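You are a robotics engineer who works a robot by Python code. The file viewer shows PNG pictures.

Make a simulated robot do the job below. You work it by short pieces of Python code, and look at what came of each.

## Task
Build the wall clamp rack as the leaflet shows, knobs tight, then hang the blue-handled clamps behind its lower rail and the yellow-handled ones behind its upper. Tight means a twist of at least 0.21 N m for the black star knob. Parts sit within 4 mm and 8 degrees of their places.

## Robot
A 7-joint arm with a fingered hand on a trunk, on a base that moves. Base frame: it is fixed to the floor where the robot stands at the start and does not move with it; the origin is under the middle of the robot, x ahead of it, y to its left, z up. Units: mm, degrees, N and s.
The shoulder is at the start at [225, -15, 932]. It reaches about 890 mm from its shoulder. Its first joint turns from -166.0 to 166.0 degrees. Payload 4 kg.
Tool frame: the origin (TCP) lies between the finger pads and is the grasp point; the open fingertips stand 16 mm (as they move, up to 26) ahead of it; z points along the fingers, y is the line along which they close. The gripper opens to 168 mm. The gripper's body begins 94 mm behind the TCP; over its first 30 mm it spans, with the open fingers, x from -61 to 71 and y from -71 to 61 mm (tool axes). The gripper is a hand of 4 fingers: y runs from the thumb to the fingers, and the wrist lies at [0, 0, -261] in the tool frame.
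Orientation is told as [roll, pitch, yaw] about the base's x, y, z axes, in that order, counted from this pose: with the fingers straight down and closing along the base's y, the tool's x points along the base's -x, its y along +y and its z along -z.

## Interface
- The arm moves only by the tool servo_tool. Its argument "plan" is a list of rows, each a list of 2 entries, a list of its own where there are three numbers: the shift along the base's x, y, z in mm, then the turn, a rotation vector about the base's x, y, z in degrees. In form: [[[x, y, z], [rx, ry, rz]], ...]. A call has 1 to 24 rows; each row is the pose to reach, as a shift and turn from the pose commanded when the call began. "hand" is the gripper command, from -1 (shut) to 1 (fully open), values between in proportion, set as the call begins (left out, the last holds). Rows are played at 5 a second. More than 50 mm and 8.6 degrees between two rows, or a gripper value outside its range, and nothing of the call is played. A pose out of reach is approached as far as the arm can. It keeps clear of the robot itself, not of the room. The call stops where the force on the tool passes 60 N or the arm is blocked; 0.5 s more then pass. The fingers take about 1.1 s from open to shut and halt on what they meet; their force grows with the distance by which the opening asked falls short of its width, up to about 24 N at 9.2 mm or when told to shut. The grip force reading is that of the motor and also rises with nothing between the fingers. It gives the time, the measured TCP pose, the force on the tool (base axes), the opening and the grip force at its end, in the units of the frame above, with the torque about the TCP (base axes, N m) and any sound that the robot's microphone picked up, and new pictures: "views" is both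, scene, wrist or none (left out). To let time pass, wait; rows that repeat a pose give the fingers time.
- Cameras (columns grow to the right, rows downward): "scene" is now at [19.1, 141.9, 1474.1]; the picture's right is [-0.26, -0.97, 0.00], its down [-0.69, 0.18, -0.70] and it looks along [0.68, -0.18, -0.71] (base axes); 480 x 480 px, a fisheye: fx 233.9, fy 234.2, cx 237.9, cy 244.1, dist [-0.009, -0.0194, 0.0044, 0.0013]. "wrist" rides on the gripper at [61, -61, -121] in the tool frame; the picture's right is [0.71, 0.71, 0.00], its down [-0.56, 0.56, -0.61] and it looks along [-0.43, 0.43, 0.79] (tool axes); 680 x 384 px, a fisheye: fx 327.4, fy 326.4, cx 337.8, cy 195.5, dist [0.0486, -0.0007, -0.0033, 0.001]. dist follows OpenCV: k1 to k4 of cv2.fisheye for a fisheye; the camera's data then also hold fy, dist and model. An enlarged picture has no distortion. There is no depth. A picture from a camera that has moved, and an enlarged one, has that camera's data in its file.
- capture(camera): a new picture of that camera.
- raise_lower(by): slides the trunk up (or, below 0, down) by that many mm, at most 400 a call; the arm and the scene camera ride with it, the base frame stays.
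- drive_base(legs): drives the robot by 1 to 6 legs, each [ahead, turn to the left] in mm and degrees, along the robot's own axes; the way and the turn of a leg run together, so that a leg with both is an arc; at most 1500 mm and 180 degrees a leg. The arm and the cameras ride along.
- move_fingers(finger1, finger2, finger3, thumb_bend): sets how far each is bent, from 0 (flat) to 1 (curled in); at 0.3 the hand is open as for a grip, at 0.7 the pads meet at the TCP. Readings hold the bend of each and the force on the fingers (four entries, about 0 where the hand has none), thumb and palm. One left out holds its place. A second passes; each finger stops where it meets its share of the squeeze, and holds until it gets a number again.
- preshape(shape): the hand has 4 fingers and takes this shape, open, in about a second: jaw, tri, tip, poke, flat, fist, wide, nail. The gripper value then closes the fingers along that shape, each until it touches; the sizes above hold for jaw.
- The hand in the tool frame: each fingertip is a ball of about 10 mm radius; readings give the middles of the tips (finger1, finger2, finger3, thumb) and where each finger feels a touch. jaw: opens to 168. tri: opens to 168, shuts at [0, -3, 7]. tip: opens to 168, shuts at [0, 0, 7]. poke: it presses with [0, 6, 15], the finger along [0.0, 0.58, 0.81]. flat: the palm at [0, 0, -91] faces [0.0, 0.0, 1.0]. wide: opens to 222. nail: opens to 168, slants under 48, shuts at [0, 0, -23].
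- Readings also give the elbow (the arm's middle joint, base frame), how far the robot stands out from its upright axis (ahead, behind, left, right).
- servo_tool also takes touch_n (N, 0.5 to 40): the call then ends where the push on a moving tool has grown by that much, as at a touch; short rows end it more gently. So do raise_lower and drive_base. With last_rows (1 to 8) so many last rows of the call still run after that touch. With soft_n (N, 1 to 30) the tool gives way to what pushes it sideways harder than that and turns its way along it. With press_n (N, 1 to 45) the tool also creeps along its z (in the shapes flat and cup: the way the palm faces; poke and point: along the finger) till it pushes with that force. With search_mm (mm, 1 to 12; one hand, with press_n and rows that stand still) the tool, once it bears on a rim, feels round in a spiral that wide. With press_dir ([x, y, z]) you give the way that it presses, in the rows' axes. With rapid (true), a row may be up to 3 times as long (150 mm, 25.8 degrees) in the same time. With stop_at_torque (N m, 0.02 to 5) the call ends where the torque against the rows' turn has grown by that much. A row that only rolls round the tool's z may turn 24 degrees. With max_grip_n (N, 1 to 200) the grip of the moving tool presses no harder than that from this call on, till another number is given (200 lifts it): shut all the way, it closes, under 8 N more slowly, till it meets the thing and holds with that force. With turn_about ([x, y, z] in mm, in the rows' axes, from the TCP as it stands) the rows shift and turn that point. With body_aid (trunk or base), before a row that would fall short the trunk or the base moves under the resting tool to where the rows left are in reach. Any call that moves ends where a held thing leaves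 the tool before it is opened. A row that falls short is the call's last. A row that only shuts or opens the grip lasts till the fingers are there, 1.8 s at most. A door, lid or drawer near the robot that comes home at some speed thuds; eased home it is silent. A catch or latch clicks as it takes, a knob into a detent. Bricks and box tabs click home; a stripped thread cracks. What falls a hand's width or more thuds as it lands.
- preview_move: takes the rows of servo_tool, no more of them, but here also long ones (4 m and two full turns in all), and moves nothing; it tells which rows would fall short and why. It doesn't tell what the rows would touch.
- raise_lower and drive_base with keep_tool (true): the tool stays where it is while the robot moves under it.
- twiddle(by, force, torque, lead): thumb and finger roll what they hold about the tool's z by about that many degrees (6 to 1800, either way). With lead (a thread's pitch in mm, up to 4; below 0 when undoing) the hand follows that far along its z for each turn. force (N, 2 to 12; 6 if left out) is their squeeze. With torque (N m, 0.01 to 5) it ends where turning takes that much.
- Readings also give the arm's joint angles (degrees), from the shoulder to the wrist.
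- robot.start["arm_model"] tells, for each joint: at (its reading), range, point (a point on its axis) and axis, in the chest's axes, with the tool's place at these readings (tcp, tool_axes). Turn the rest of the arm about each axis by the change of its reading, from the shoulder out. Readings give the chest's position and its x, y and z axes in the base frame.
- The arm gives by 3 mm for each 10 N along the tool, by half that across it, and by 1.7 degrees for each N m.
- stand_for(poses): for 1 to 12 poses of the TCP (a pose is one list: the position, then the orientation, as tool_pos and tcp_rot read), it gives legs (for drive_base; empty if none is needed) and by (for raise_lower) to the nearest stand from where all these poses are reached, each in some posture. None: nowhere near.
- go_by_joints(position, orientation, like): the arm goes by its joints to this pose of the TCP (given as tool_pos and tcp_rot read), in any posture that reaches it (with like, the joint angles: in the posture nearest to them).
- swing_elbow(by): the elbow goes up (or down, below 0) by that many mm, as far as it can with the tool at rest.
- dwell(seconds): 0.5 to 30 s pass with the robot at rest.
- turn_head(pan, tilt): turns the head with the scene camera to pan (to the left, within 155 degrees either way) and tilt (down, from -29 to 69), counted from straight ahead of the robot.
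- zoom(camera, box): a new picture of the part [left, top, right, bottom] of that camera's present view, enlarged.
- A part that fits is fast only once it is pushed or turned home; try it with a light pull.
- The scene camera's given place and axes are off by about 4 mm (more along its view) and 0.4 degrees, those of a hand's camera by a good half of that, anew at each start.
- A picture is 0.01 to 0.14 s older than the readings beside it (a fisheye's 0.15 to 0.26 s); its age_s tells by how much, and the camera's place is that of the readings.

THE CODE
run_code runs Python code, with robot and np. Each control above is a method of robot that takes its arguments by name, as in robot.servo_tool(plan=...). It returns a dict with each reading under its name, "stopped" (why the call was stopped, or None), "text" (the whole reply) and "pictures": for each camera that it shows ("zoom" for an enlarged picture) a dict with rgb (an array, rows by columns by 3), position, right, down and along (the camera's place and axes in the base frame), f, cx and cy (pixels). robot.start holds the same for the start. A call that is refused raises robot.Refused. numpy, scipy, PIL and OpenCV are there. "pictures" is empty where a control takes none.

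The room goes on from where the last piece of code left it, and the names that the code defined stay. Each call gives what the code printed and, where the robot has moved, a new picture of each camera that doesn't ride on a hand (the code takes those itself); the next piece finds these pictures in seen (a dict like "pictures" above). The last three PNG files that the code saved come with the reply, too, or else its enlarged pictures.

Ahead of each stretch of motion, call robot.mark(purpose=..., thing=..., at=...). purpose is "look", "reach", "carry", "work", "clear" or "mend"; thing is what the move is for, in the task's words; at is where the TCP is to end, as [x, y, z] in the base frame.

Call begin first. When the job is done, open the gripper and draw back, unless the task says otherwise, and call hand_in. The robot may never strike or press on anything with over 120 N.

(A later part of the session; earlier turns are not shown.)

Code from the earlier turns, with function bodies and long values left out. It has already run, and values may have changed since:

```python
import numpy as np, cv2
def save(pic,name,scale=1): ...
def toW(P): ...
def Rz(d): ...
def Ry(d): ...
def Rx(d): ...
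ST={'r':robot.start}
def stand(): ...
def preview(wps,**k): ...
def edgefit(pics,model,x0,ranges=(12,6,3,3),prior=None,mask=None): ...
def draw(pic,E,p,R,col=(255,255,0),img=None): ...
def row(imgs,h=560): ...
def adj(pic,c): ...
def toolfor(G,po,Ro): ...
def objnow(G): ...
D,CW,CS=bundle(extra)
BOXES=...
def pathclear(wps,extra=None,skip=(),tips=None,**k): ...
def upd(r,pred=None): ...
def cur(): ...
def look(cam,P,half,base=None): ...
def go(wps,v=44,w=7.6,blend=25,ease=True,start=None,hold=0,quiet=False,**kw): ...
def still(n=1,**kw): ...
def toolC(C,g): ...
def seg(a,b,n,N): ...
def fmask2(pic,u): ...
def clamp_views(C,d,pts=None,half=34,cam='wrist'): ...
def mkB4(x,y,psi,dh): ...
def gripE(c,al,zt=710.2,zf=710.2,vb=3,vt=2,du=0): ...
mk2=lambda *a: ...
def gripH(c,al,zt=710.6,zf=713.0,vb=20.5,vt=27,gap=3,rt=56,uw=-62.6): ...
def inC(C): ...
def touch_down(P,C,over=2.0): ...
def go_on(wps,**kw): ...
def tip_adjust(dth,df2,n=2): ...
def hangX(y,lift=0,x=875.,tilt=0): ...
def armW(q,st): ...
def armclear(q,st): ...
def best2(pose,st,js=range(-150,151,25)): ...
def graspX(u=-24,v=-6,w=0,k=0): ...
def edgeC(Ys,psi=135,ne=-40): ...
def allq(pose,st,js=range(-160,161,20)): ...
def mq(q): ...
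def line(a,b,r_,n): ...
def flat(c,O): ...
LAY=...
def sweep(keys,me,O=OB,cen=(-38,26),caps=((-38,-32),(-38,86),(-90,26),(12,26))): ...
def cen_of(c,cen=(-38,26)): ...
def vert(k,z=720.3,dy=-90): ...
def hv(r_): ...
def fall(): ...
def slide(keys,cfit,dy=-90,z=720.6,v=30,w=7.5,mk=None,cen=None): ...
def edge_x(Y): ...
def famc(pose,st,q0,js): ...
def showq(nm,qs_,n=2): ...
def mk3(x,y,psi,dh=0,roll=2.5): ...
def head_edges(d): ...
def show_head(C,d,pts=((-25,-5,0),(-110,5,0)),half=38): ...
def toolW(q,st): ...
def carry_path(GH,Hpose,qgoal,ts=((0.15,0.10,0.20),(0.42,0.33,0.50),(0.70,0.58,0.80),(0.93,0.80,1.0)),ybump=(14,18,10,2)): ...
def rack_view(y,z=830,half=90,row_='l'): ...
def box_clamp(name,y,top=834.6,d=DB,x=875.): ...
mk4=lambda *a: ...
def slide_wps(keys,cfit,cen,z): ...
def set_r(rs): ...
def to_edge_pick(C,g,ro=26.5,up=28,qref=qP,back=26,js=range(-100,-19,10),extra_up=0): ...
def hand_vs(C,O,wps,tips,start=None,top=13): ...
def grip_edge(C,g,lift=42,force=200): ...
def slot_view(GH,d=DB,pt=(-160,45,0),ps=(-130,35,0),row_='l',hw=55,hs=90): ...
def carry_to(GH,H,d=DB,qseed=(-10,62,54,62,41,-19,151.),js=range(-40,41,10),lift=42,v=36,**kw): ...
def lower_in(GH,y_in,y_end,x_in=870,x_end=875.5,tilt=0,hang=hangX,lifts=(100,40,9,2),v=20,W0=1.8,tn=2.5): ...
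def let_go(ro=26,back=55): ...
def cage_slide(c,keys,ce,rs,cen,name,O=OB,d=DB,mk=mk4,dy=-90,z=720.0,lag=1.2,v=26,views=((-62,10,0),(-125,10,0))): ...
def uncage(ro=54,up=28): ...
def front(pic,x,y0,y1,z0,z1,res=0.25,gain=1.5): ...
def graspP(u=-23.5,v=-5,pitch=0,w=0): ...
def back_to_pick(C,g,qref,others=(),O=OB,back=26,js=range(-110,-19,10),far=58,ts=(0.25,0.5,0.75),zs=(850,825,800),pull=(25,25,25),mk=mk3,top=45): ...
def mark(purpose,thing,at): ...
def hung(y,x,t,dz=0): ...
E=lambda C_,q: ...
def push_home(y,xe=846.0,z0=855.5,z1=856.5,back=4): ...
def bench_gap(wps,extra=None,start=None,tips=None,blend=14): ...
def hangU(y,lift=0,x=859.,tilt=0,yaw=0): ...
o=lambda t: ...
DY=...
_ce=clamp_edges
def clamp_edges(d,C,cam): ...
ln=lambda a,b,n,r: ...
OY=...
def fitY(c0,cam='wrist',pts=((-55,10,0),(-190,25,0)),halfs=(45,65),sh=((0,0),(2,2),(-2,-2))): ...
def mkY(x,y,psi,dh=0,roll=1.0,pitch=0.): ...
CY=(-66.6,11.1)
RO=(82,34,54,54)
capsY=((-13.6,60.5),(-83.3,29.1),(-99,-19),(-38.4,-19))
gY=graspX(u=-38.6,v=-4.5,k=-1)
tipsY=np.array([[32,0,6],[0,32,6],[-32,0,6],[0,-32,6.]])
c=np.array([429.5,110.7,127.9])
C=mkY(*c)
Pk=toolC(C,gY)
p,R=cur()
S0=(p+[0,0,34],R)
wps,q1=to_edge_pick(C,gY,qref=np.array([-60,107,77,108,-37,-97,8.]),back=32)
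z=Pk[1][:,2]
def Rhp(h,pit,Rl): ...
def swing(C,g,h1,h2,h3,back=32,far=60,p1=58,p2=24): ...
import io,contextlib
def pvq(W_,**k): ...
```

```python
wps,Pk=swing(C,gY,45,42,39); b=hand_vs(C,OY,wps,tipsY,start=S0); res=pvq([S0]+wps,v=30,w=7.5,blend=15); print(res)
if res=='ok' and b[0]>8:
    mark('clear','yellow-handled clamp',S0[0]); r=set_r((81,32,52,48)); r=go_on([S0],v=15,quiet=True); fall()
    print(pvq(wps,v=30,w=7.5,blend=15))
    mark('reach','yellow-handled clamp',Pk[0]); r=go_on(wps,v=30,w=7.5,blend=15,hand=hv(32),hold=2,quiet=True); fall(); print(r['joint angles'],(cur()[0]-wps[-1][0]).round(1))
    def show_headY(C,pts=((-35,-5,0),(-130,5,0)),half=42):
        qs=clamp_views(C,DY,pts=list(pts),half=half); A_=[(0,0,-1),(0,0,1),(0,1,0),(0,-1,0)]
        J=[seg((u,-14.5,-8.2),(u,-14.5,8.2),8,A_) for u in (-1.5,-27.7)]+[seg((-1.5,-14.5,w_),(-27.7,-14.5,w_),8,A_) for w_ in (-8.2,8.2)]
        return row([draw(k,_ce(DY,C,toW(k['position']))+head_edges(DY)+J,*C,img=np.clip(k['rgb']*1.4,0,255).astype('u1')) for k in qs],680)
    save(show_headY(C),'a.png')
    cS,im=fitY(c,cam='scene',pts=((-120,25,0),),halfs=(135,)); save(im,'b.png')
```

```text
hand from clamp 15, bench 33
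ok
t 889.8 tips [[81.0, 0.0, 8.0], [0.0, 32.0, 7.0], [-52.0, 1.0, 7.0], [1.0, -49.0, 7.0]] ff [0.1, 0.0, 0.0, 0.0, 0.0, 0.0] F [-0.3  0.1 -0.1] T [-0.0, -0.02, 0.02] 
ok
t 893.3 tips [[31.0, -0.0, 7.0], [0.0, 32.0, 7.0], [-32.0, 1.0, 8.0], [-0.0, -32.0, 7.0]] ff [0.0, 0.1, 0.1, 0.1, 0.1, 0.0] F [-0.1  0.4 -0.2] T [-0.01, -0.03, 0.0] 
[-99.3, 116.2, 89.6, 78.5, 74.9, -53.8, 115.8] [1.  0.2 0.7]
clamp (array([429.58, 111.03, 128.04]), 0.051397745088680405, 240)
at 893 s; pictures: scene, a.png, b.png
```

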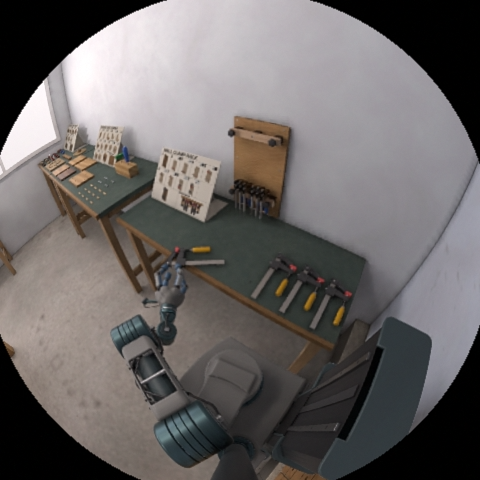

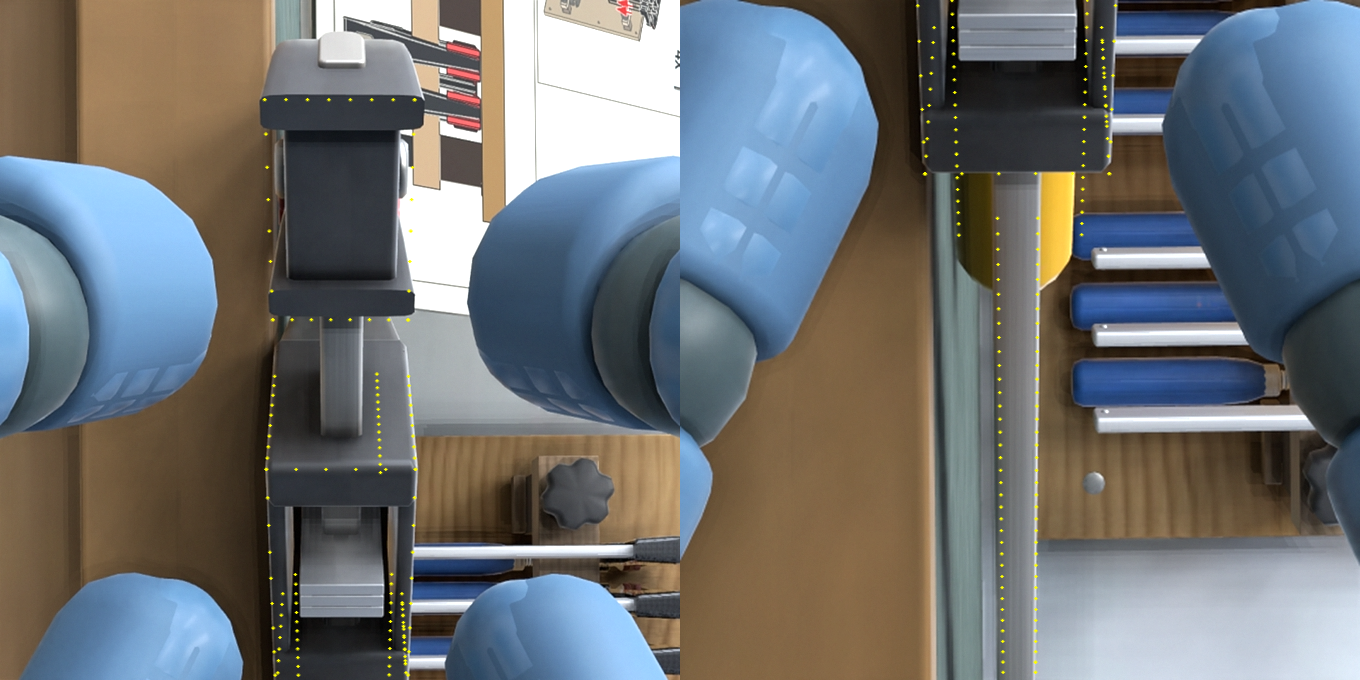

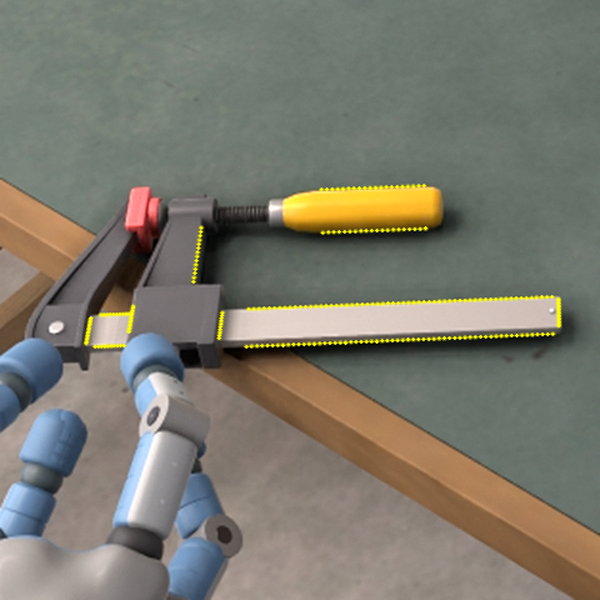

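```python
gY=graspX(u=-38.2,v=-4.5,k=-1); C=mkY(429.55,110.85,127.95); print(pvq([toolC(C,gY)],v=6))
GH=grip_edge(C,gY); print(GH is not None, ST['r']['joint angles'], stand())
save(show_headY(objnow(GH) if GH is not None else C),'a.png')
```

```text
ok
err [0.2 0.2 0.7] 
t 897.0 tips [[19.0, -0.0, 6.0], [0.0, 23.0, 6.0], [-22.0, -1.0, 6.0], [-0.0, -20.0, 6.0]] ff [20.5, 22.4, 21.4, 0.0, 20.9, 0.0] F [ 1.2 -0.1  0.4] T [-0.02, -0.01, -0.03] 
   touch-middle [[-3.6, -3.9, 0.3], [-4.4, -4.8, -0.1], [3.4, 4.3, 0.5], [4.2, 4.9, -0.8]]
True [-91.7, 112.8, 88.9, 76.5, 68.7, -56.8, 109.4] (np.float64(208.2881242887073), np.float64(-451.0083782817034), 89.89999999999999, np.float64(957.9))
at 897 s; pictures: scene, a.png
```

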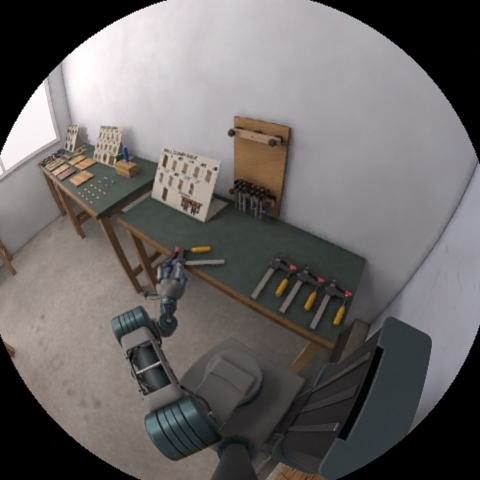

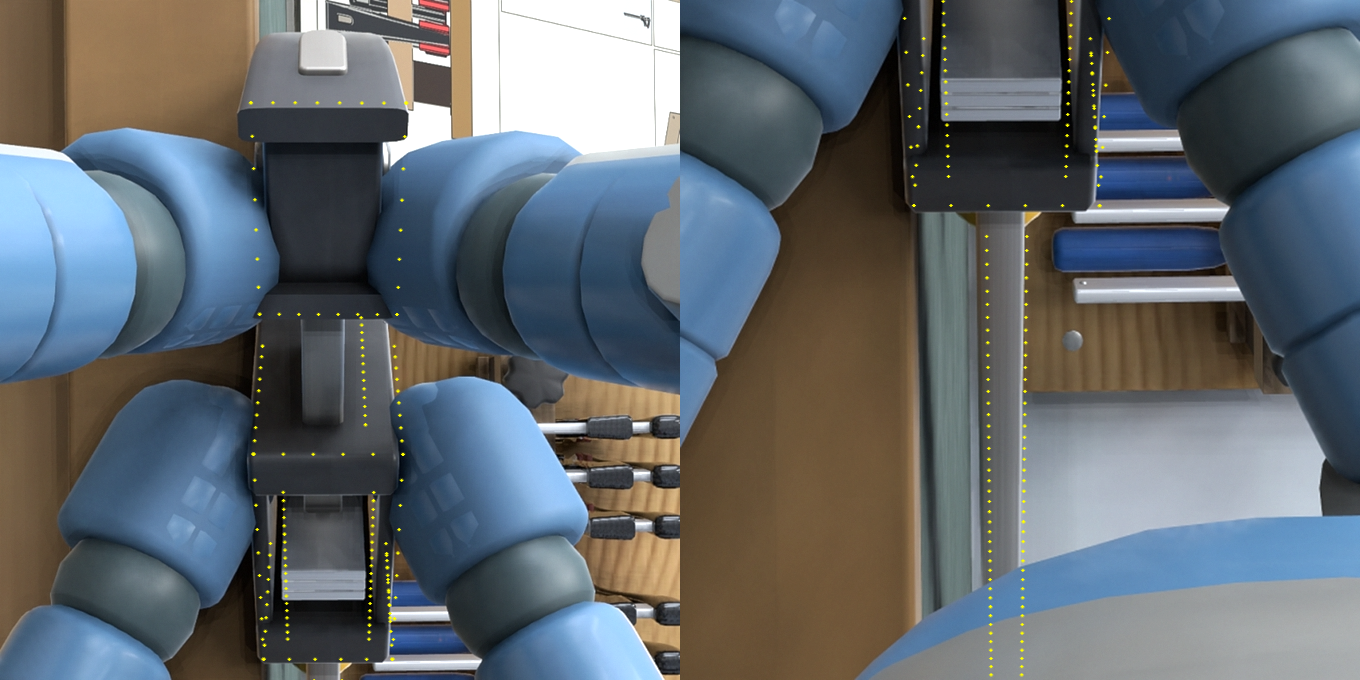

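```python
H=toolfor(GH,*hangU(66,135,854)); mark('carry','yellow-handled clamp',H[0]); print(H[0])
p,R=cur(); r=go([(p+[0,0,25],R)],v=10,quiet=True,hold=2); fall()
save(show_headY(objnow(GH)),'a.png')
C1=objnow(GH); q=adj(look('scene',C1[0]+C1[1]@[-120,25,0],135),CS); save(cv2.resize(draw(q,clamp_edges(DY,C1,toW(q['position'])),*C1),None,fx=1.5,fy=1.5),'b.png')
```

```text
[ 841.23   65.95 1300.6 ]
t 898.3 tips [[19.0, -0.0, 6.0], [0.0, 23.0, 6.0], [-22.0, -1.0, 6.0], [-0.0, -20.0, 4.0]] ff [22.8, 20.6, 25.5, 0.0, 21.9, 0.0] F [ 0.1 -0.1 -4.1] T [0.0, 0.24, -0.02] 
   touch-middle [[-4.4, -3.6, 0.2], [-4.5, -4.4, -0.5], [2.9, 4.4, -0.6], [4.7, 4.4, 1.4]]
at 898 s; pictures: scene, a.png, b.png
```

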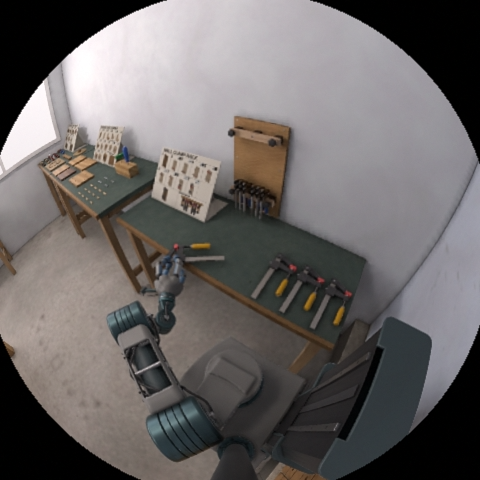

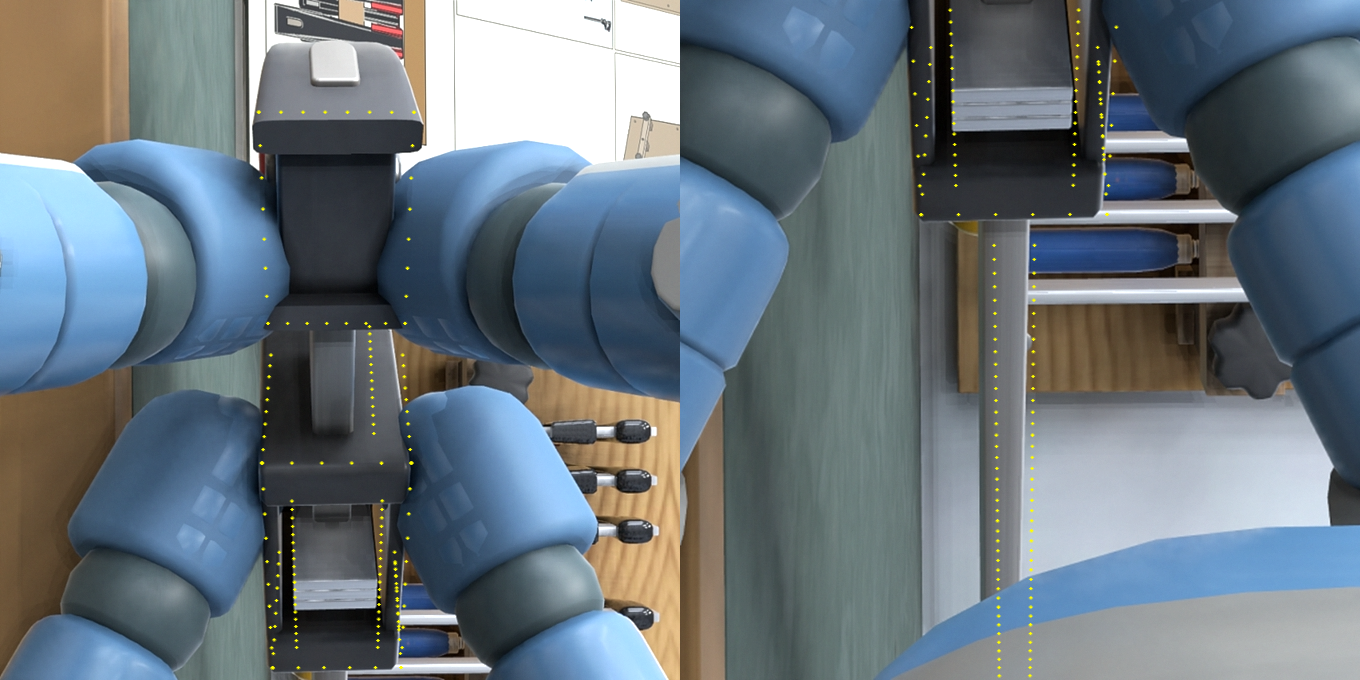

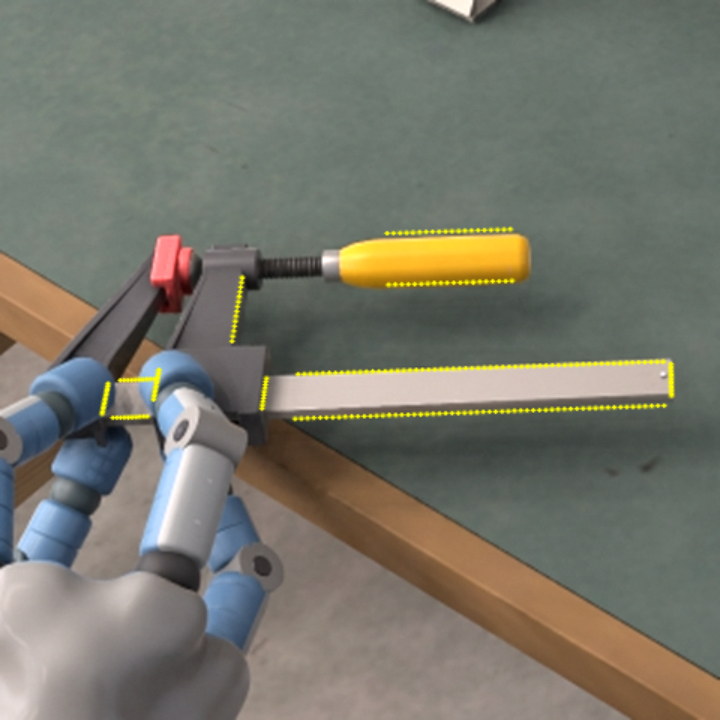

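```python
r=upd(robot.raise_lower(by=95)); fall(); print(stand(),cur()[0])
H=toolfor(GH,*hangU(66,135,853))
wps,ok=carry_to(GH,H,d=DY,qseed=(0,45,45,46,45,0,135.),js=range(-20,31,10),lift=0.5,ts=((0.15,0.10,0.22),(0.42,0.32,0.56),(0.70,0.55,0.88),(0.93,0.76,1.02)),ybump=(0,0,0,0)); print(ok)
for w in wps: print(w[0],w[1][:,2])
```

```text
t 900.0 tips [[19.0, -0.0, 6.0], [0.0, 23.0, 6.0], [-22.0, -1.0, 6.0], [-0.0, -20.0, 4.0]] ff [23.0, 21.0, 25.7, 0.1, 22.2, 0.1] F [-0.5 -0.8 -4.5] T [0.04, 0.24, -0.02] 
   touch-middle [[-4.2, -4.4, 0.1], [-4.3, -3.9, -0.7], [4.0, 3.7, 0.4], [4.6, 5.0, 0.9]]
(np.float64(207.52036586322617), np.float64(-449.9932196733555), 89.89999999999999, np.float64(1045.0)) [444.15  74.46 828.9 ]
goal 36 [  0.  42.  37.  46.  48.   5. 129.]
clear: board 10@1.0 railU 15@1.0 knUL 16@1.0 usL 16@1.0 uL 29@1.0
20 rows; every row is in reach
fingertips at the last pose, as now bent (base frame): [[830.0, 167.0, 1315.0], [830.0, 165.0, 1286.0], [826.0, 196.0, 1285.0], [825.0, 193.0, 1315.0]]
True
[444.15  74.46 829.4 ] [0.79 0.61 0.01]
[483.76  73.48 933.06] [0.89 0.46 0.08]
[ 570.89   71.33 1093.27] [0.97 0.2  0.1 ]
[ 661.99   69.08 1244.06] [1.   0.04 0.05]
[ 745.17   67.02 1310.02] [1.   0.   0.01]
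[ 840.23   65.95 1300.6 ] [1. 0. 0.]
at 900 s; pictures: scene
```

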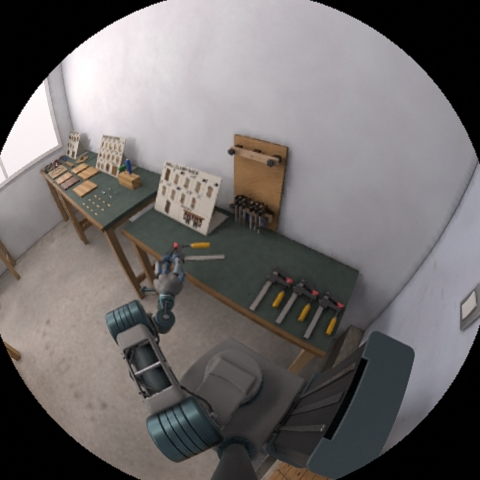

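```python
r=go(wps[1:],v=34,w=7,blend=20,hold=2,quiet=True); fall(); print(r['joint angles'],(cur()[0]-H[0]).round(1),stand())
def slot_viewY(GH,pt=(-195,55,0),ps=(-150,35,0),hw=60,hs=125): slot_view(GH,d=DY,pt=pt,ps=ps,row_='u',hw=hw,hs=hs)
slot_viewY(GH)
```

```text
t 905.2 tips [[19.0, -0.0, 6.0], [0.0, 23.0, 6.0], [-22.0, -1.0, 6.0], [-0.0, -20.0, 4.0]] ff [24.4, 25.3, 25.3, 0.0, 24.3, 0.0] F [ 0.1  0.4 -4.1] T [-0.02, 0.17, -0.03] 
   touch-middle [[-3.2, -3.8, -2.0], [-4.7, -5.2, -0.8], [3.8, 4.6, 0.4], [4.5, 3.7, 1.2]]
[-0.1, 45.4, 49.9, 23.2, 45.7, 11.6, 123.0] [-1.2 -2.   0.2] (np.float64(208.05969372275436), np.float64(-450.47189018627313), 89.89999999999999, np.float64(1046.4))
at 905 s; pictures: scene, a.png
```

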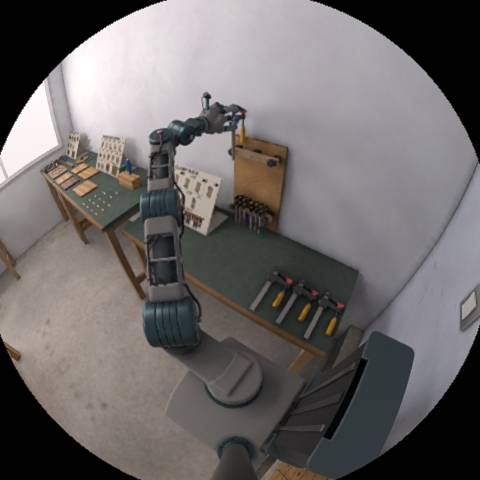

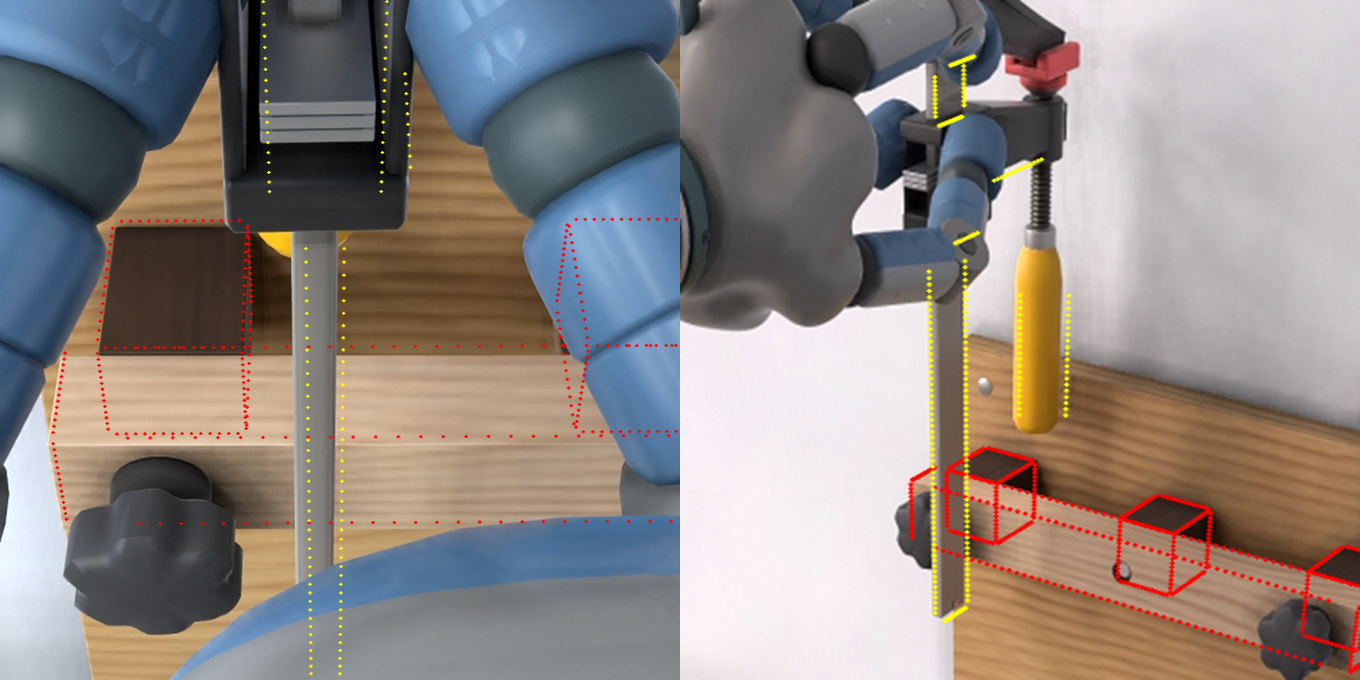

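```python
def nudge(G,dw=0,yaw=0,roll=0,dv=0,pitch=0,du=0):
    """shift and turn the held clamp in its own axes, about the grip"""
    c_=np.array([-38.,-5,0]); Q=Rx(yaw)@Ry(roll)@Rz(pitch); return G[0]+G[1]@(c_+[du,dv,dw]-Q@c_),G[1]@Q
GH0=GH; GH=nudge(GH0,dw=1.0,yaw=1.6,roll=0.15)
for l in ((-190,71,0),(-240,0,0),(-70,0,0)): print(l,(objnow(GH)[0]+objnow(GH)[1]@l-objnow(GH0)[0]-objnow(GH0)[1]@l).round(1))
def enter(GH,y,x,tilt=0,yaw=0,top=128,to=102):
    wps=[toolfor(GH,*hangU(y,top,x,tilt,yaw)),toolfor(GH,*hangU(y,to,x,tilt,yaw))]
    r=go(wps,v=5,blend=3,quiet=True,touch_n=3); print('entered',(objnow(GH)[0]-hangU(y,to,x,tilt,yaw)[0]).round(1),toW(r['contact_force']).round(1),r['stopped'] or ''); return not r['stopped']
mark('carry','yellow-handled clamp',toolfor(GH,*hangU(65,0,857))[0])
ok=enter(GH,65,855.5); slot_viewY(GH,pt=(-160,45,0))
```

```text
(-190, 71, 0) [-0.   3.5  0. ]
(-240, 0, 0) [-0.   1.7  0. ]
(-70, 0, 0) [-0.   1.2  0. ]
entered [0.2 1.2 1.3] [ 0.6  0.2 -4.1]
at 908 s; pictures: scene, a.png
```

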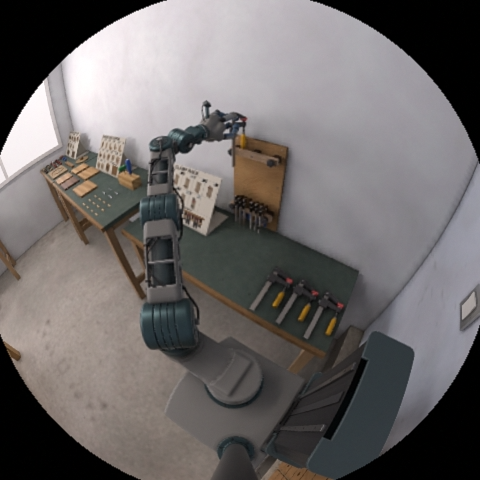

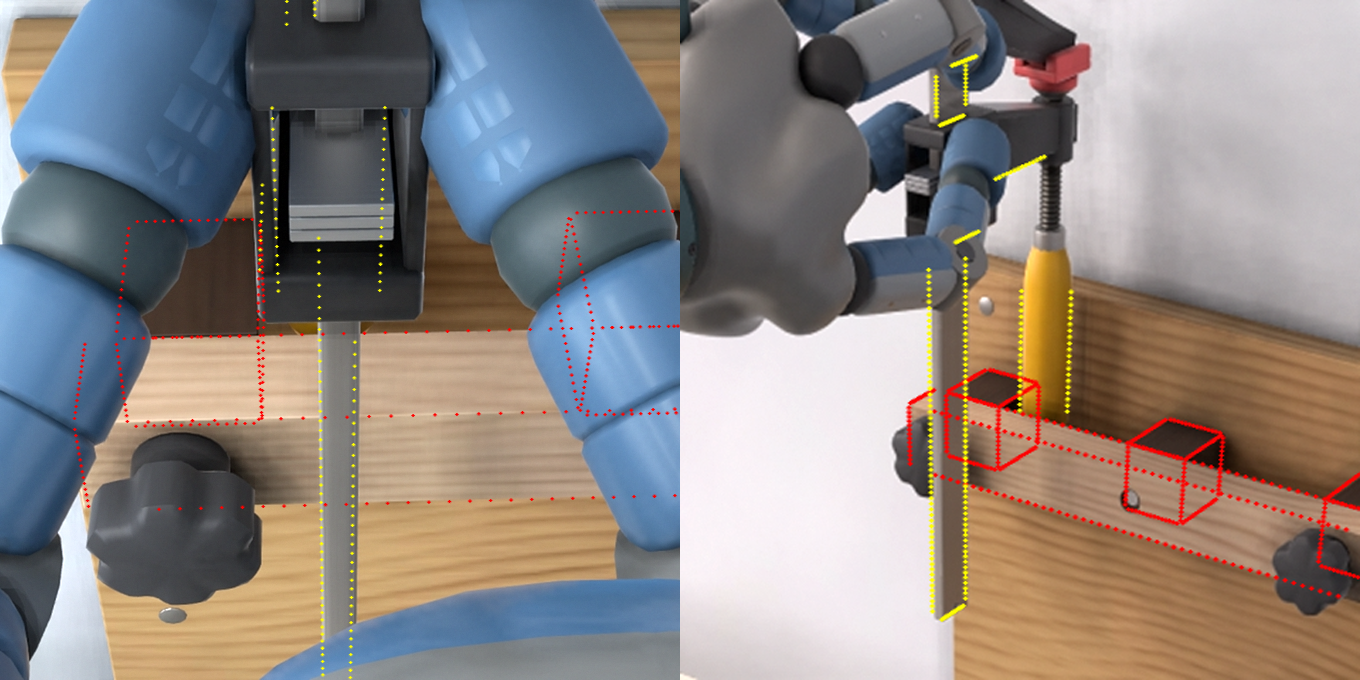

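```python
def seat(GH,y0,y1,x0,x1,tilt=0,yaw=0,yaw1=None,l0=45,W0=4.2):
    yaw1=yaw if yaw1 is None else yaw1
    wps=[toolfor(GH,*hangU(y0,l0,x0,tilt,yaw)),toolfor(GH,*hangU(y0,14,(x0+x1)/2,tilt,yaw)),toolfor(GH,*hangU(y1,3,x1,tilt,yaw1))]
    ref=hangU(y1,0,x1,tilt,yaw1)[0]
    r=go(wps,v=16,blend=3,quiet=True,hold=1); F=toW(r['contact_force']); print('down',(objnow(GH)[0]-ref).round(1),F.round(1),r['stopped'] or '')
    if r['stopped'] or np.linalg.norm(F[:2])>3.5: return False
    if F[2]<-W0*0.4:
        r=upd(robot.servo_tool(plan=[[[0,0,-1.2*i],[0,0,0]] for i in range(1,10)],touch_n=max(2.0,-F[2]-0.3))); print(r['stopped'] and r['stopped'][:30])
    F=toW(r['contact_force']); e=objnow(GH)[0]-ref; print('seat',e.round(1),F.round(1)); return abs(e[2])<6
ok=seat(GH,65,66,856,857.5); fall(); print(ok); slot_viewY(GH,pt=(-70,20,0),ps=(-100,35,0))
```

```text
down [0.8 0.6 2.8] [-0.5 -0.4 -4.4] 
stopped in row 8: the force on
seat [-1.  -0.4 -2.9] [-0.  -0.2 -1.7]
t 913.0 tips [[19.0, -1.0, 5.0], [0.0, 23.0, 6.0], [-22.0, -1.0, 6.0], [-0.0, -20.0, 4.0]] ff [25.2, 26.8, 26.9, 0.0, 24.8, 0.0] F [-0.  -0.2 -1.7] T [0.0, 0.02, -0.01] stopped in row 8: the force on the tool changed by as much as was asked; the commanded pose now lies on the row's line, as far along as the tool got
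   touch-middle [[-4.5, -3.3, 0.5], [-5.4, -4.5, -0.1], [3.4, 3.2, 0.8], [4.4, 4.2, 2.1]]
True
at 913 s; pictures: scene, a.png
```

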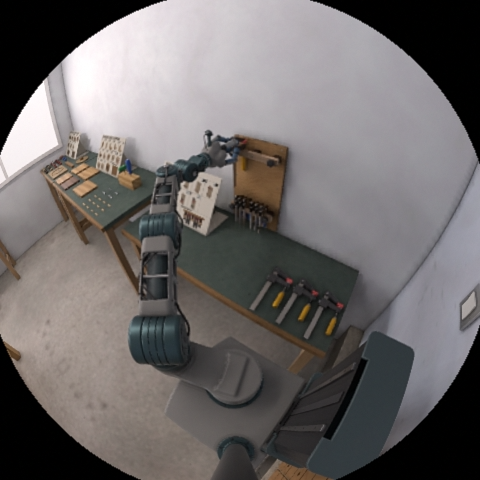

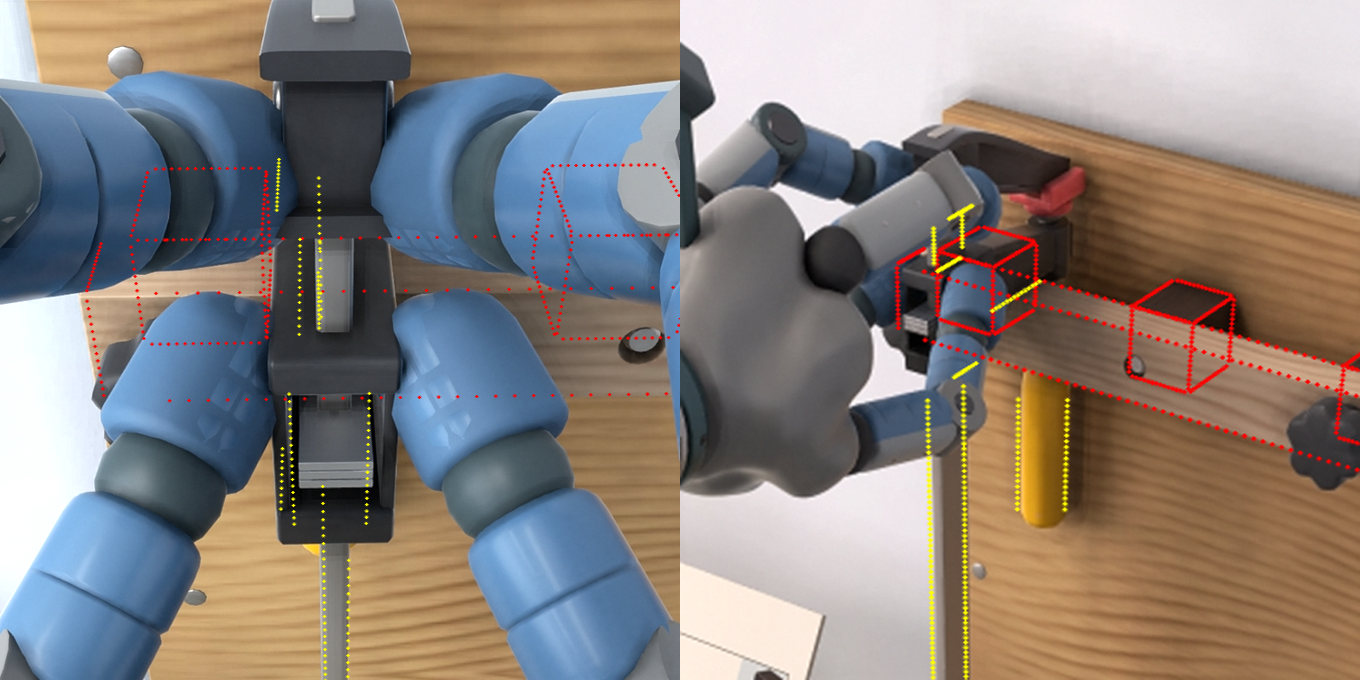

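```python
p,R=cur(); Pb=(p+[-55,0,0],R); mark('clear','yellow-handled clamp',Pb[0])
r=still(1,hand=hv(33)); fall(); r=go_on([Pb],v=16,hold=1,quiet=True); fall(); print(r['joint angles'])
def hung_view(y,x=856.,t=1.5,yaw=0,dz=-1):
    Cn=hangU(y,dz,x,t,yaw); qw=adj(look('wrist',np.array([860,y,1140]),75),CW); qs=adj(look('scene',np.array([890,y,1090]),140),CS)
    A_=[(0,0,-1),(0,0,1),(0,1,0),(0,-1,0)]; J=[seg((u,-14.5,-8.7),(u,-14.5,8.7),8,A_) for u in (-1.5,-27.7)]
    save(row([draw(q,_ce(DY,Cn,toW(q['position']))+head_edges(DY)+J,*Cn,img=np.clip(q['rgb']*1.3,0,255).astype('u1')) for q in (qw,qs)],700),'a.png')
hung_view(65.5)
```

```text
t 915.0 tips [[32.0, 0.0, 6.0], [-1.0, 33.0, 6.0], [-33.0, 0.0, 6.0], [0.0, -32.0, 6.0]] ff [0.0, 0.0, 0.0, 0.1, 0.0, 0.1] F [-0.4 -0.  -0. ] T [-0.03, -0.01, 0.01] 
t 916.5 tips [[32.0, 0.0, 6.0], [-1.0, 33.0, 6.0], [-33.0, 0.0, 6.0], [0.0, -32.0, 6.0]] ff [0.0, 0.0, 0.0, 0.1, 0.0, 0.1] F [ 0.9  0.5 -0.4] T [0.0, -0.04, -0.03] 
[-31.7, 77.6, 61.9, 30.7, 45.0, -1.7, 136.8]
at 916 s; pictures: scene, a.png
```

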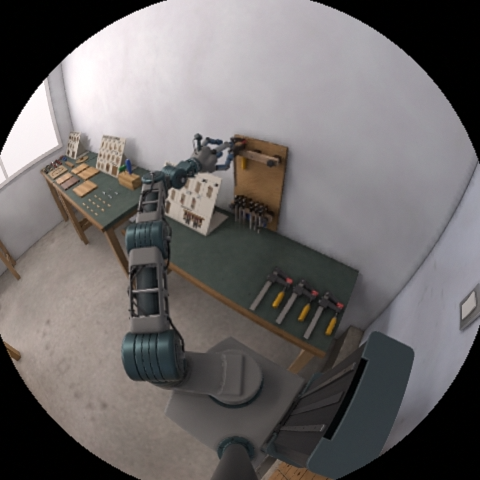

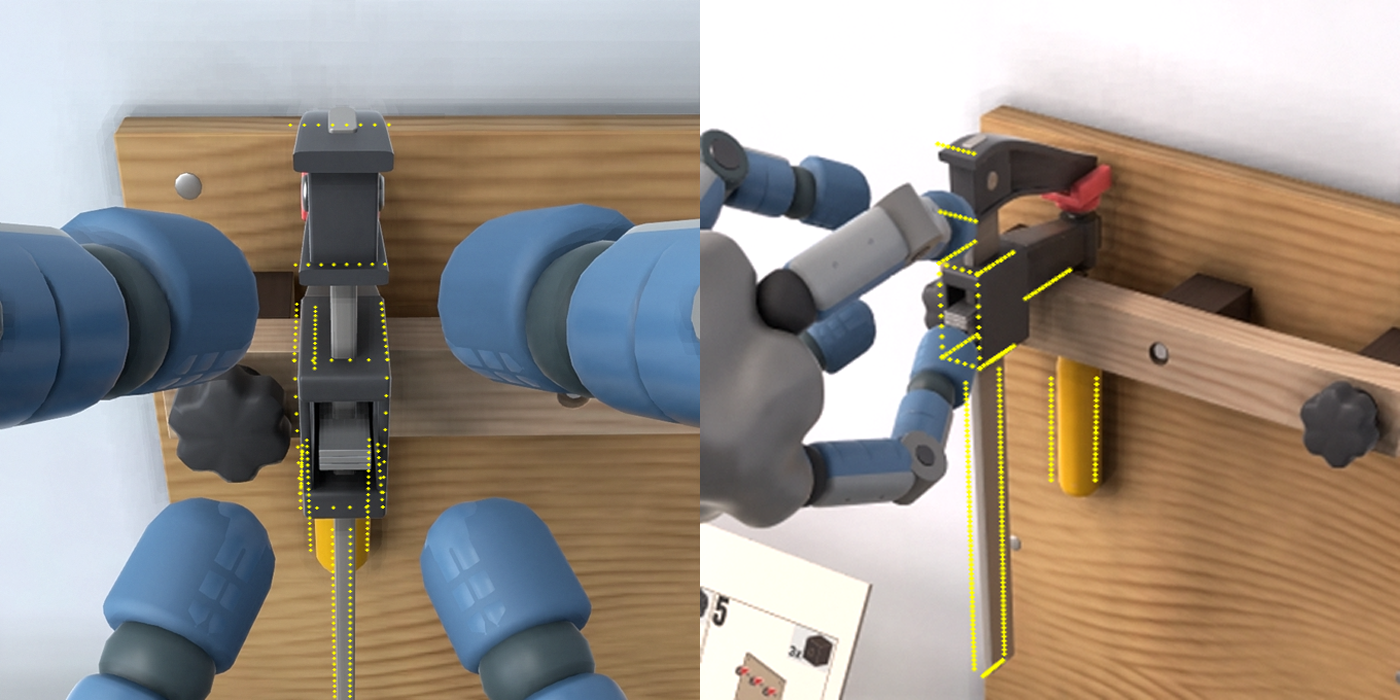

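```python
YB=[((-27.7,-14.5,-8.7),(-1,25,8.7)),((-48,25,-8.7),(-10,84,8.7)),((-48,58,-12),(-38,84,12)),((-88.2,-16.2,-9.7),(-48.5,19.6,9.7)),((-67.5,-20.6,-5.5),(-62,0,5.5)),((-244.5,-9.6,-2.5),(0,9.6,2.5)),((-79,19,-7),(-50,80,7)),((-193,61,-10.5),(-112,82,10.5))]
def ydist(P,Cn):
    L_=(P-Cn[0])@Cn[1]; return np.min([np.linalg.norm(np.maximum(np.maximum(np.array(a)-L_,L_-np.array(b)),0),axis=1) for a,b in YB],0)
def fingerpts(p,R,tips):
    pts=[]
    for t_,d in zip(tips,[(1,0),(0,1),(-1,0),(0,-1)]):
        d=np.array([*d,0.]); b=np.array([47,-91.]); tp=np.array([t_,6.]); L=np.linalg.norm(tp-b); u=(tp-b)/L
        a_=(57**2-54**2+L*L)/(2*L); h_=np.sqrt(max(57**2-a_**2,0)); kn=b+a_*u+h_*np.array([u[1],-u[0]])
        for s in np.linspace(0,1,14): q=kn+(tp-kn)*s; pts.append(d*q[0]+[0,0,q[1]])
    return p+np.array(pts)@R.T,kn
print('knuckle',fingerpts(*cur(),[21]*4)[1])
def room(G,y,x,t,yaw,nb,ro=28):
    c_=min(ydist(fingerpts(*toolfor(G,*hangU(y,l,x,t,yaw)),(19.5,22.5,22.5,19.5))[0],n).min() for l in range(0,70,5) for n in nb)
    o_=min(ydist(fingerpts(*toolfor(G,*hangU(y,0,x,t,yaw)),(ro-2,ro,ro,ro-2))[0],n).min() for n in nb)
    return round(c_,1),round(o_,1)
G0=(-gY[1].T@gY[0],gY[1].T)
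for nm,nb in (('leaning',[hangU(65.5,-1,855,3.5)]),('home',[hangU(65.5,-1,859.5,1)])):
    print(nm,[(yw,room(G0,25.5,853.5,3,yw,nb)) for yw in (0,4,8,12)])
print(hangU(25,0,853,3,8)[0])
```

```text
knuckle [ 56.4  -34.78]
leaning [(0, (np.float64(7.7), np.float64(5.1))), (4, (np.float64(14.0), np.float64(11.3))), (8, (np.float64(20.2), np.float64(17.5))), (12, (np.float64(26.6), np.float64(23.8)))]
home [(0, (np.float64(10.6), np.float64(7.5))), (4, (np.float64(16.5), np.float64(13.5))), (8, (np.float64(22.5), np.float64(19.5))), (12, (np.float64(28.5), np.float64(25.4)))]
[ 849.79   14.74 1201.62]
at 916 s; pictures: none, as the robot has not moved
```

```python
N1=hangU(65.5,-1,855,3.5); N2=hangU(-68.5,-1,858.5,1.5)
for v_ in (-4.5,-6):
    g_=graspX(u=-38.2,v=v_,k=-1); G_=(-g_[1].T@g_[0],g_[1].T); print('v',v_)
    for y3,w3 in ((-27.5,-1),(-27.5,-2)):
        print(' third (right)',y3,w3,room(G_,y3,854,2.5,w3,[N2]))
        N3=hangU(y3,-1,855,3.5,w3)
        print('   fourth (left)',[(yw,room(G_,25,852.5,4,yw,[N1]),room(G_,25,852.5,4,yw,[N3])) for yw in (1,2,3)])
```

```text
v -4.5
 third (right) -27.5 -1 (np.float64(12.1), np.float64(9.1))
   fourth (left) [(1, (np.float64(10.3), np.float64(7.6)), (np.float64(16.0), np.float64(13.7))), (2, (np.float64(11.8), np.float64(9.1)), (np.float64(14.4), np.float64(12.1))), (3, (np.float64(13.4), np.float64(10.7)), (np.float64(12.7), np.float64(10.4)))]
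 third (right) -27.5 -2 (np.float64(13.6), np.float64(10.6))
   fourth (left) [(1, (np.float64(10.3), np.float64(7.6)), (np.float64(14.8), np.float64(12.4))), (2, (np.float64(11.8), np.float64(9.1)), (np.float64(13.2), np.float64(10.8))), (3, (np.float64(13.4), np.float64(10.7)), (np.float64(11.6), np.float64(9.2)))]
v -6
 third (right) -27.5 -1 (np.float64(12.8), np.float64(9.9))
   fourth (left) [(1, (np.float64(11.1), np.float64(8.3)), (np.float64(16.8), np.float64(14.3))), (2, (np.float64(12.6), np.float64(9.8)), (np.float64(15.1), np.float64(12.7))), (3, (np.float64(14.2), np.float64(11.4)), (np.float64(13.5), np.float64(11.1)))]
 third (right) -27.5 -2 (np.float64(14.3), np.float64(11.4))
   fourth (left) [(1, (np.float64(11.1), np.float64(8.3)), (np.float64(15.6), np.float64(13.1))), (2, (np.float64(12.6), np.float64(9.8)), (np.float64(14.0), np.float64(11.5))), (3, (np.float64(14.2), np.float64(11.4)), (np.float64(12.4), np.float64(10.0)))]
at 916 s; pictures: none, as the robot has not moved
```

```python
BOXES['y1']=((832,55,957),(944,76,1203)); LAY.pop('Y1')
def to_cage(name,qseed,js,ts=(0.22,0.5,0.78),hs=(0.14,0.45,0.8),xs=(745,715,695)):
    cS,im=fitY(LAY[name][0],cam='scene',pts=((-120,25,0),),halfs=(135,)); save(im,'a.png'); LAY[name]=(tuple(cS),OY)
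    P=vert(cen_of(cS,CY),720,dy=-133); Ph=(P[0]+[0,0,55],P[1]); st=stand(); q0=np.array(ST['r']['joint angles']); p,R=cur()
    fam=famc(Ph,st,np.array(qseed,float),js); showq('cage',fam,3); q1=fam[0]; w=[]
    for t,h,x in zip(ts,hs,xs):
        p_,R_=toolW(q0+(q1-q0)*t,st); w.append((np.array([x,p[1]+(Ph[0][1]-p[1])*min(1,t*1.1),p[2]+(Ph[0][2]-p[2])*h]),R_))
    w.append(Ph); tips=np.array([[RO[0],0,7],[0,RO[1],7],[-RO[2],0,7],[0,-RO[3],7.]])
    pathclear(w,tips=tips,blend=25); print(pvq(w+[P],v=42,w=7.5,blend=25)); return cS,w,P
c,wps,P=to_cage('Y2',(10,80,60,75,0,45,135),range(-10,31,10))
for w in wps: print(w[0],w[1][:,2])
```

```text
clamp (array([ 748.68, -253.6 ,    2.79]), 0.0834057828808456, 239)
   cage 50:[20, 74, 41, 97, 0, 43, 126] | 49:[10, 85, 46, 87, 0, 47, 125] | 42:[30, 63, 36, 105, 0, 39, 127]
clear: y1 32@0.0 table 56@1.0 knUL 69@0.0 uL 74@0.0 railU 89@0.0
ok
[ 745.    -15.91 1107.63] [ 0.95 -0.06 -0.31]
[ 715.   -118.31  987.73] [ 0.72 -0.12 -0.68]
[ 695.   -220.71  852.36] [ 0.34 -0.11 -0.93]
[ 682.69 -267.93  775.  ] [ 0.  0. -1.]
at 916 s; pictures: scene, a.png
```

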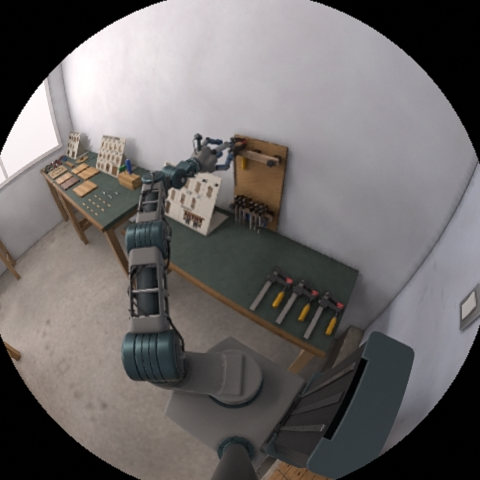

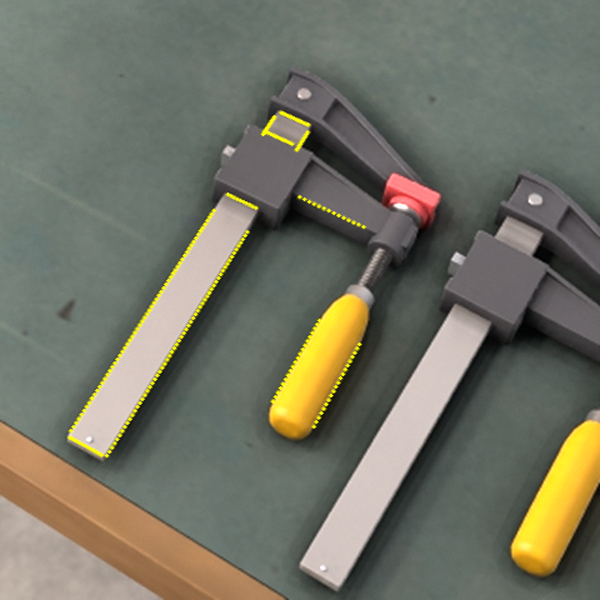

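```python
mark('reach','yellow-handled clamp',P[0]); r=go_on(wps,v=42,w=7.5,blend=25,hand=hv(54),quiet=True); r=set_r(RO); fall(); print(r['joint angles'],(cur()[0]-wps[-1][0]).round(1))
cW,im=fitY(c); save(im,'a.png'); print(cW-c)
```

```text
t 921.3 tips [[76.0, 0.0, 6.0], [0.0, 34.0, 7.0], [-53.0, -0.0, 6.0], [1.0, -54.0, 5.0]] ff [0.0, 0.0, 0.1, 0.0, 0.0, 0.0] F [-0.   0.1  0.1] T [-0.02, -0.01, -0.05] 
[-18.9, 112.1, 64.6, 50.2, 0.9, 64.9, 125.9] [-0.7 -0.1  1.3]
clamp (array([ 748.46, -253.66,    2.69]), 1.0365787843797263, 134)
[-0.22 -0.05 -0.09]
at 921 s; pictures: scene, a.png
```

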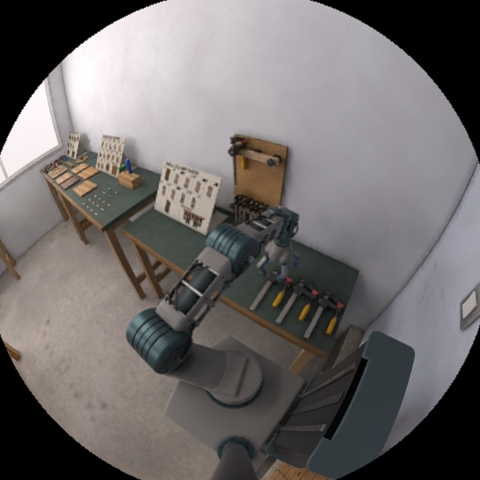

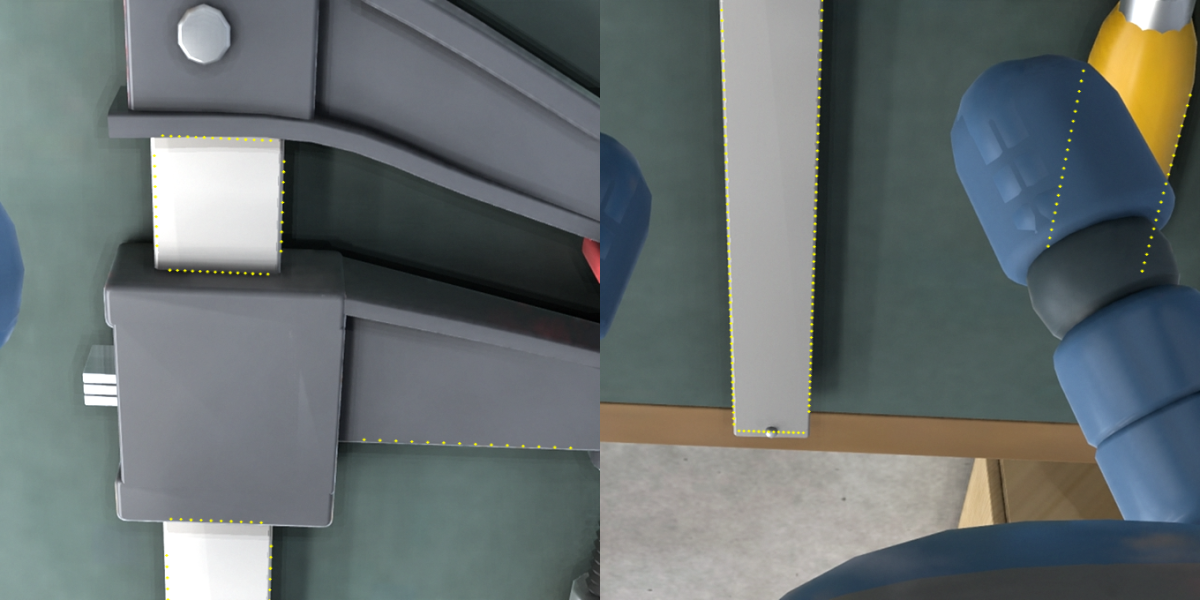

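```python
RC=(70.3,23.5,43.3,41.5); ceY=np.array([423,100,136.]); keY=cen_of(ceY,CY)
def slideY(name,c,keys):
    k0=cen_of(c,CY); sweep([k0]+keys+[keY],name,O=OY,cen=CY,caps=capsY); P=vert(k0,720,dy=-133)
    r=go([(P[0]+[0,0,28],P[1]),P],v=18,blend=5,quiet=True,hold=1); print('err',(cur()[0]-P[0]).round(1),r['finger forces'],r['stopped'] or '')
    if max(r['finger forces'])>1.5 or r['stopped']: fall(); return None
    r=set_r(RC); fall()
    if max(r['finger forces'])>6: return None
    wps=slide_wps(keys+[keY],c,CY,720.3); pathclear(wps,blend=30); res=pvq(wps,v=30,blend=30); print(res)
    if res!='ok': return None
    mark('carry','yellow-handled clamp',wps[-1][0]); r=go(wps,v=30,blend=30,hold=2,quiet=True); fall(); print(r['joint angles'])
    best=None
    for lag in (0,3,6):
        e=np.radians(ceY[2]); c0=ceY+[90*np.radians(lag)*np.sin(e),-90*np.radians(lag)*np.cos(e),-lag]
        C=mkY(*c0)
        if best is None: pics=[clamp_views(C,DY,pts=[l],half=h)[0] for l,h in zip(((-60,8,0),(-160,10,0)),(42,50))]; best=(None,99,0)
        cam=toW(pics[0]['position']); f=lambda y:(lambda C:(clamp_edges(DY,C,cam),C[0],C[1]))(mkY(*y))
        y,e_,n=edgefit(pics,f,list(c0),ranges=(30,15,7,4,3),mask=fmask2)
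        if n-10*e_>best[2]-10*best[1]: best=(y,e_,n)
    print(best); save(row([draw(q,*f(best[0])) for q in pics],600),'a.png'); return best[0]
keys=[(680,-170,10),(665,-70,32),(620,10,68),(545,50,110)]
c=slideY('Y2',(c+cW)/2,keys)
```

```text
sweep: Y3 20 Y4 141
err [ 0.9 -0.4  0.1] [0.0, 0.1, 0.1, 0.1, 0.1, 0.1] 
t 923.7 tips [[71.0, 0.0, 6.0], [-0.0, 25.0, 7.0], [-43.0, -0.0, 7.0], [-0.0, -42.0, 6.0]] ff [0.3, 0.3, 0.1, 0.0, 0.0, 0.0] F [-0.2 -0.1  0.1] T [0.0, 0.0, 0.0] 
   touch-middle [[-8.8, 2.6, 0.1], [6.6, -6.4, -0.6], None, None]
clear: table 1@0.0 c3 87@0.2 knR 91@0.1 c5 92@0.2 c4 98@0.2
ok
t 924.4 tips [[71.0, -0.0, 7.0], [-1.0, 24.0, 7.0], [-43.0, -0.0, 7.0], [0.0, -41.0, 7.0]] ff [0.5, 0.8, 0.3, 0.0, 0.1, 0.0] F [-0.2 -0.6 -0.3] T [0.04, 0.0, -0.01] stopped in row 2: the held thing left the tool; the commanded pose is now the measured one
   touch-middle [[-9.6, 2.6, 0.6], [3.6, -7.0, -0.3], None, None]
[-17.0, 110.7, 71.5, 49.7, -0.1, 59.0, 126.2]
(array([428.43, 113.09, 128.12]), 1.3142918671315003, 55)
at 924 s; pictures: scene, a.png
```

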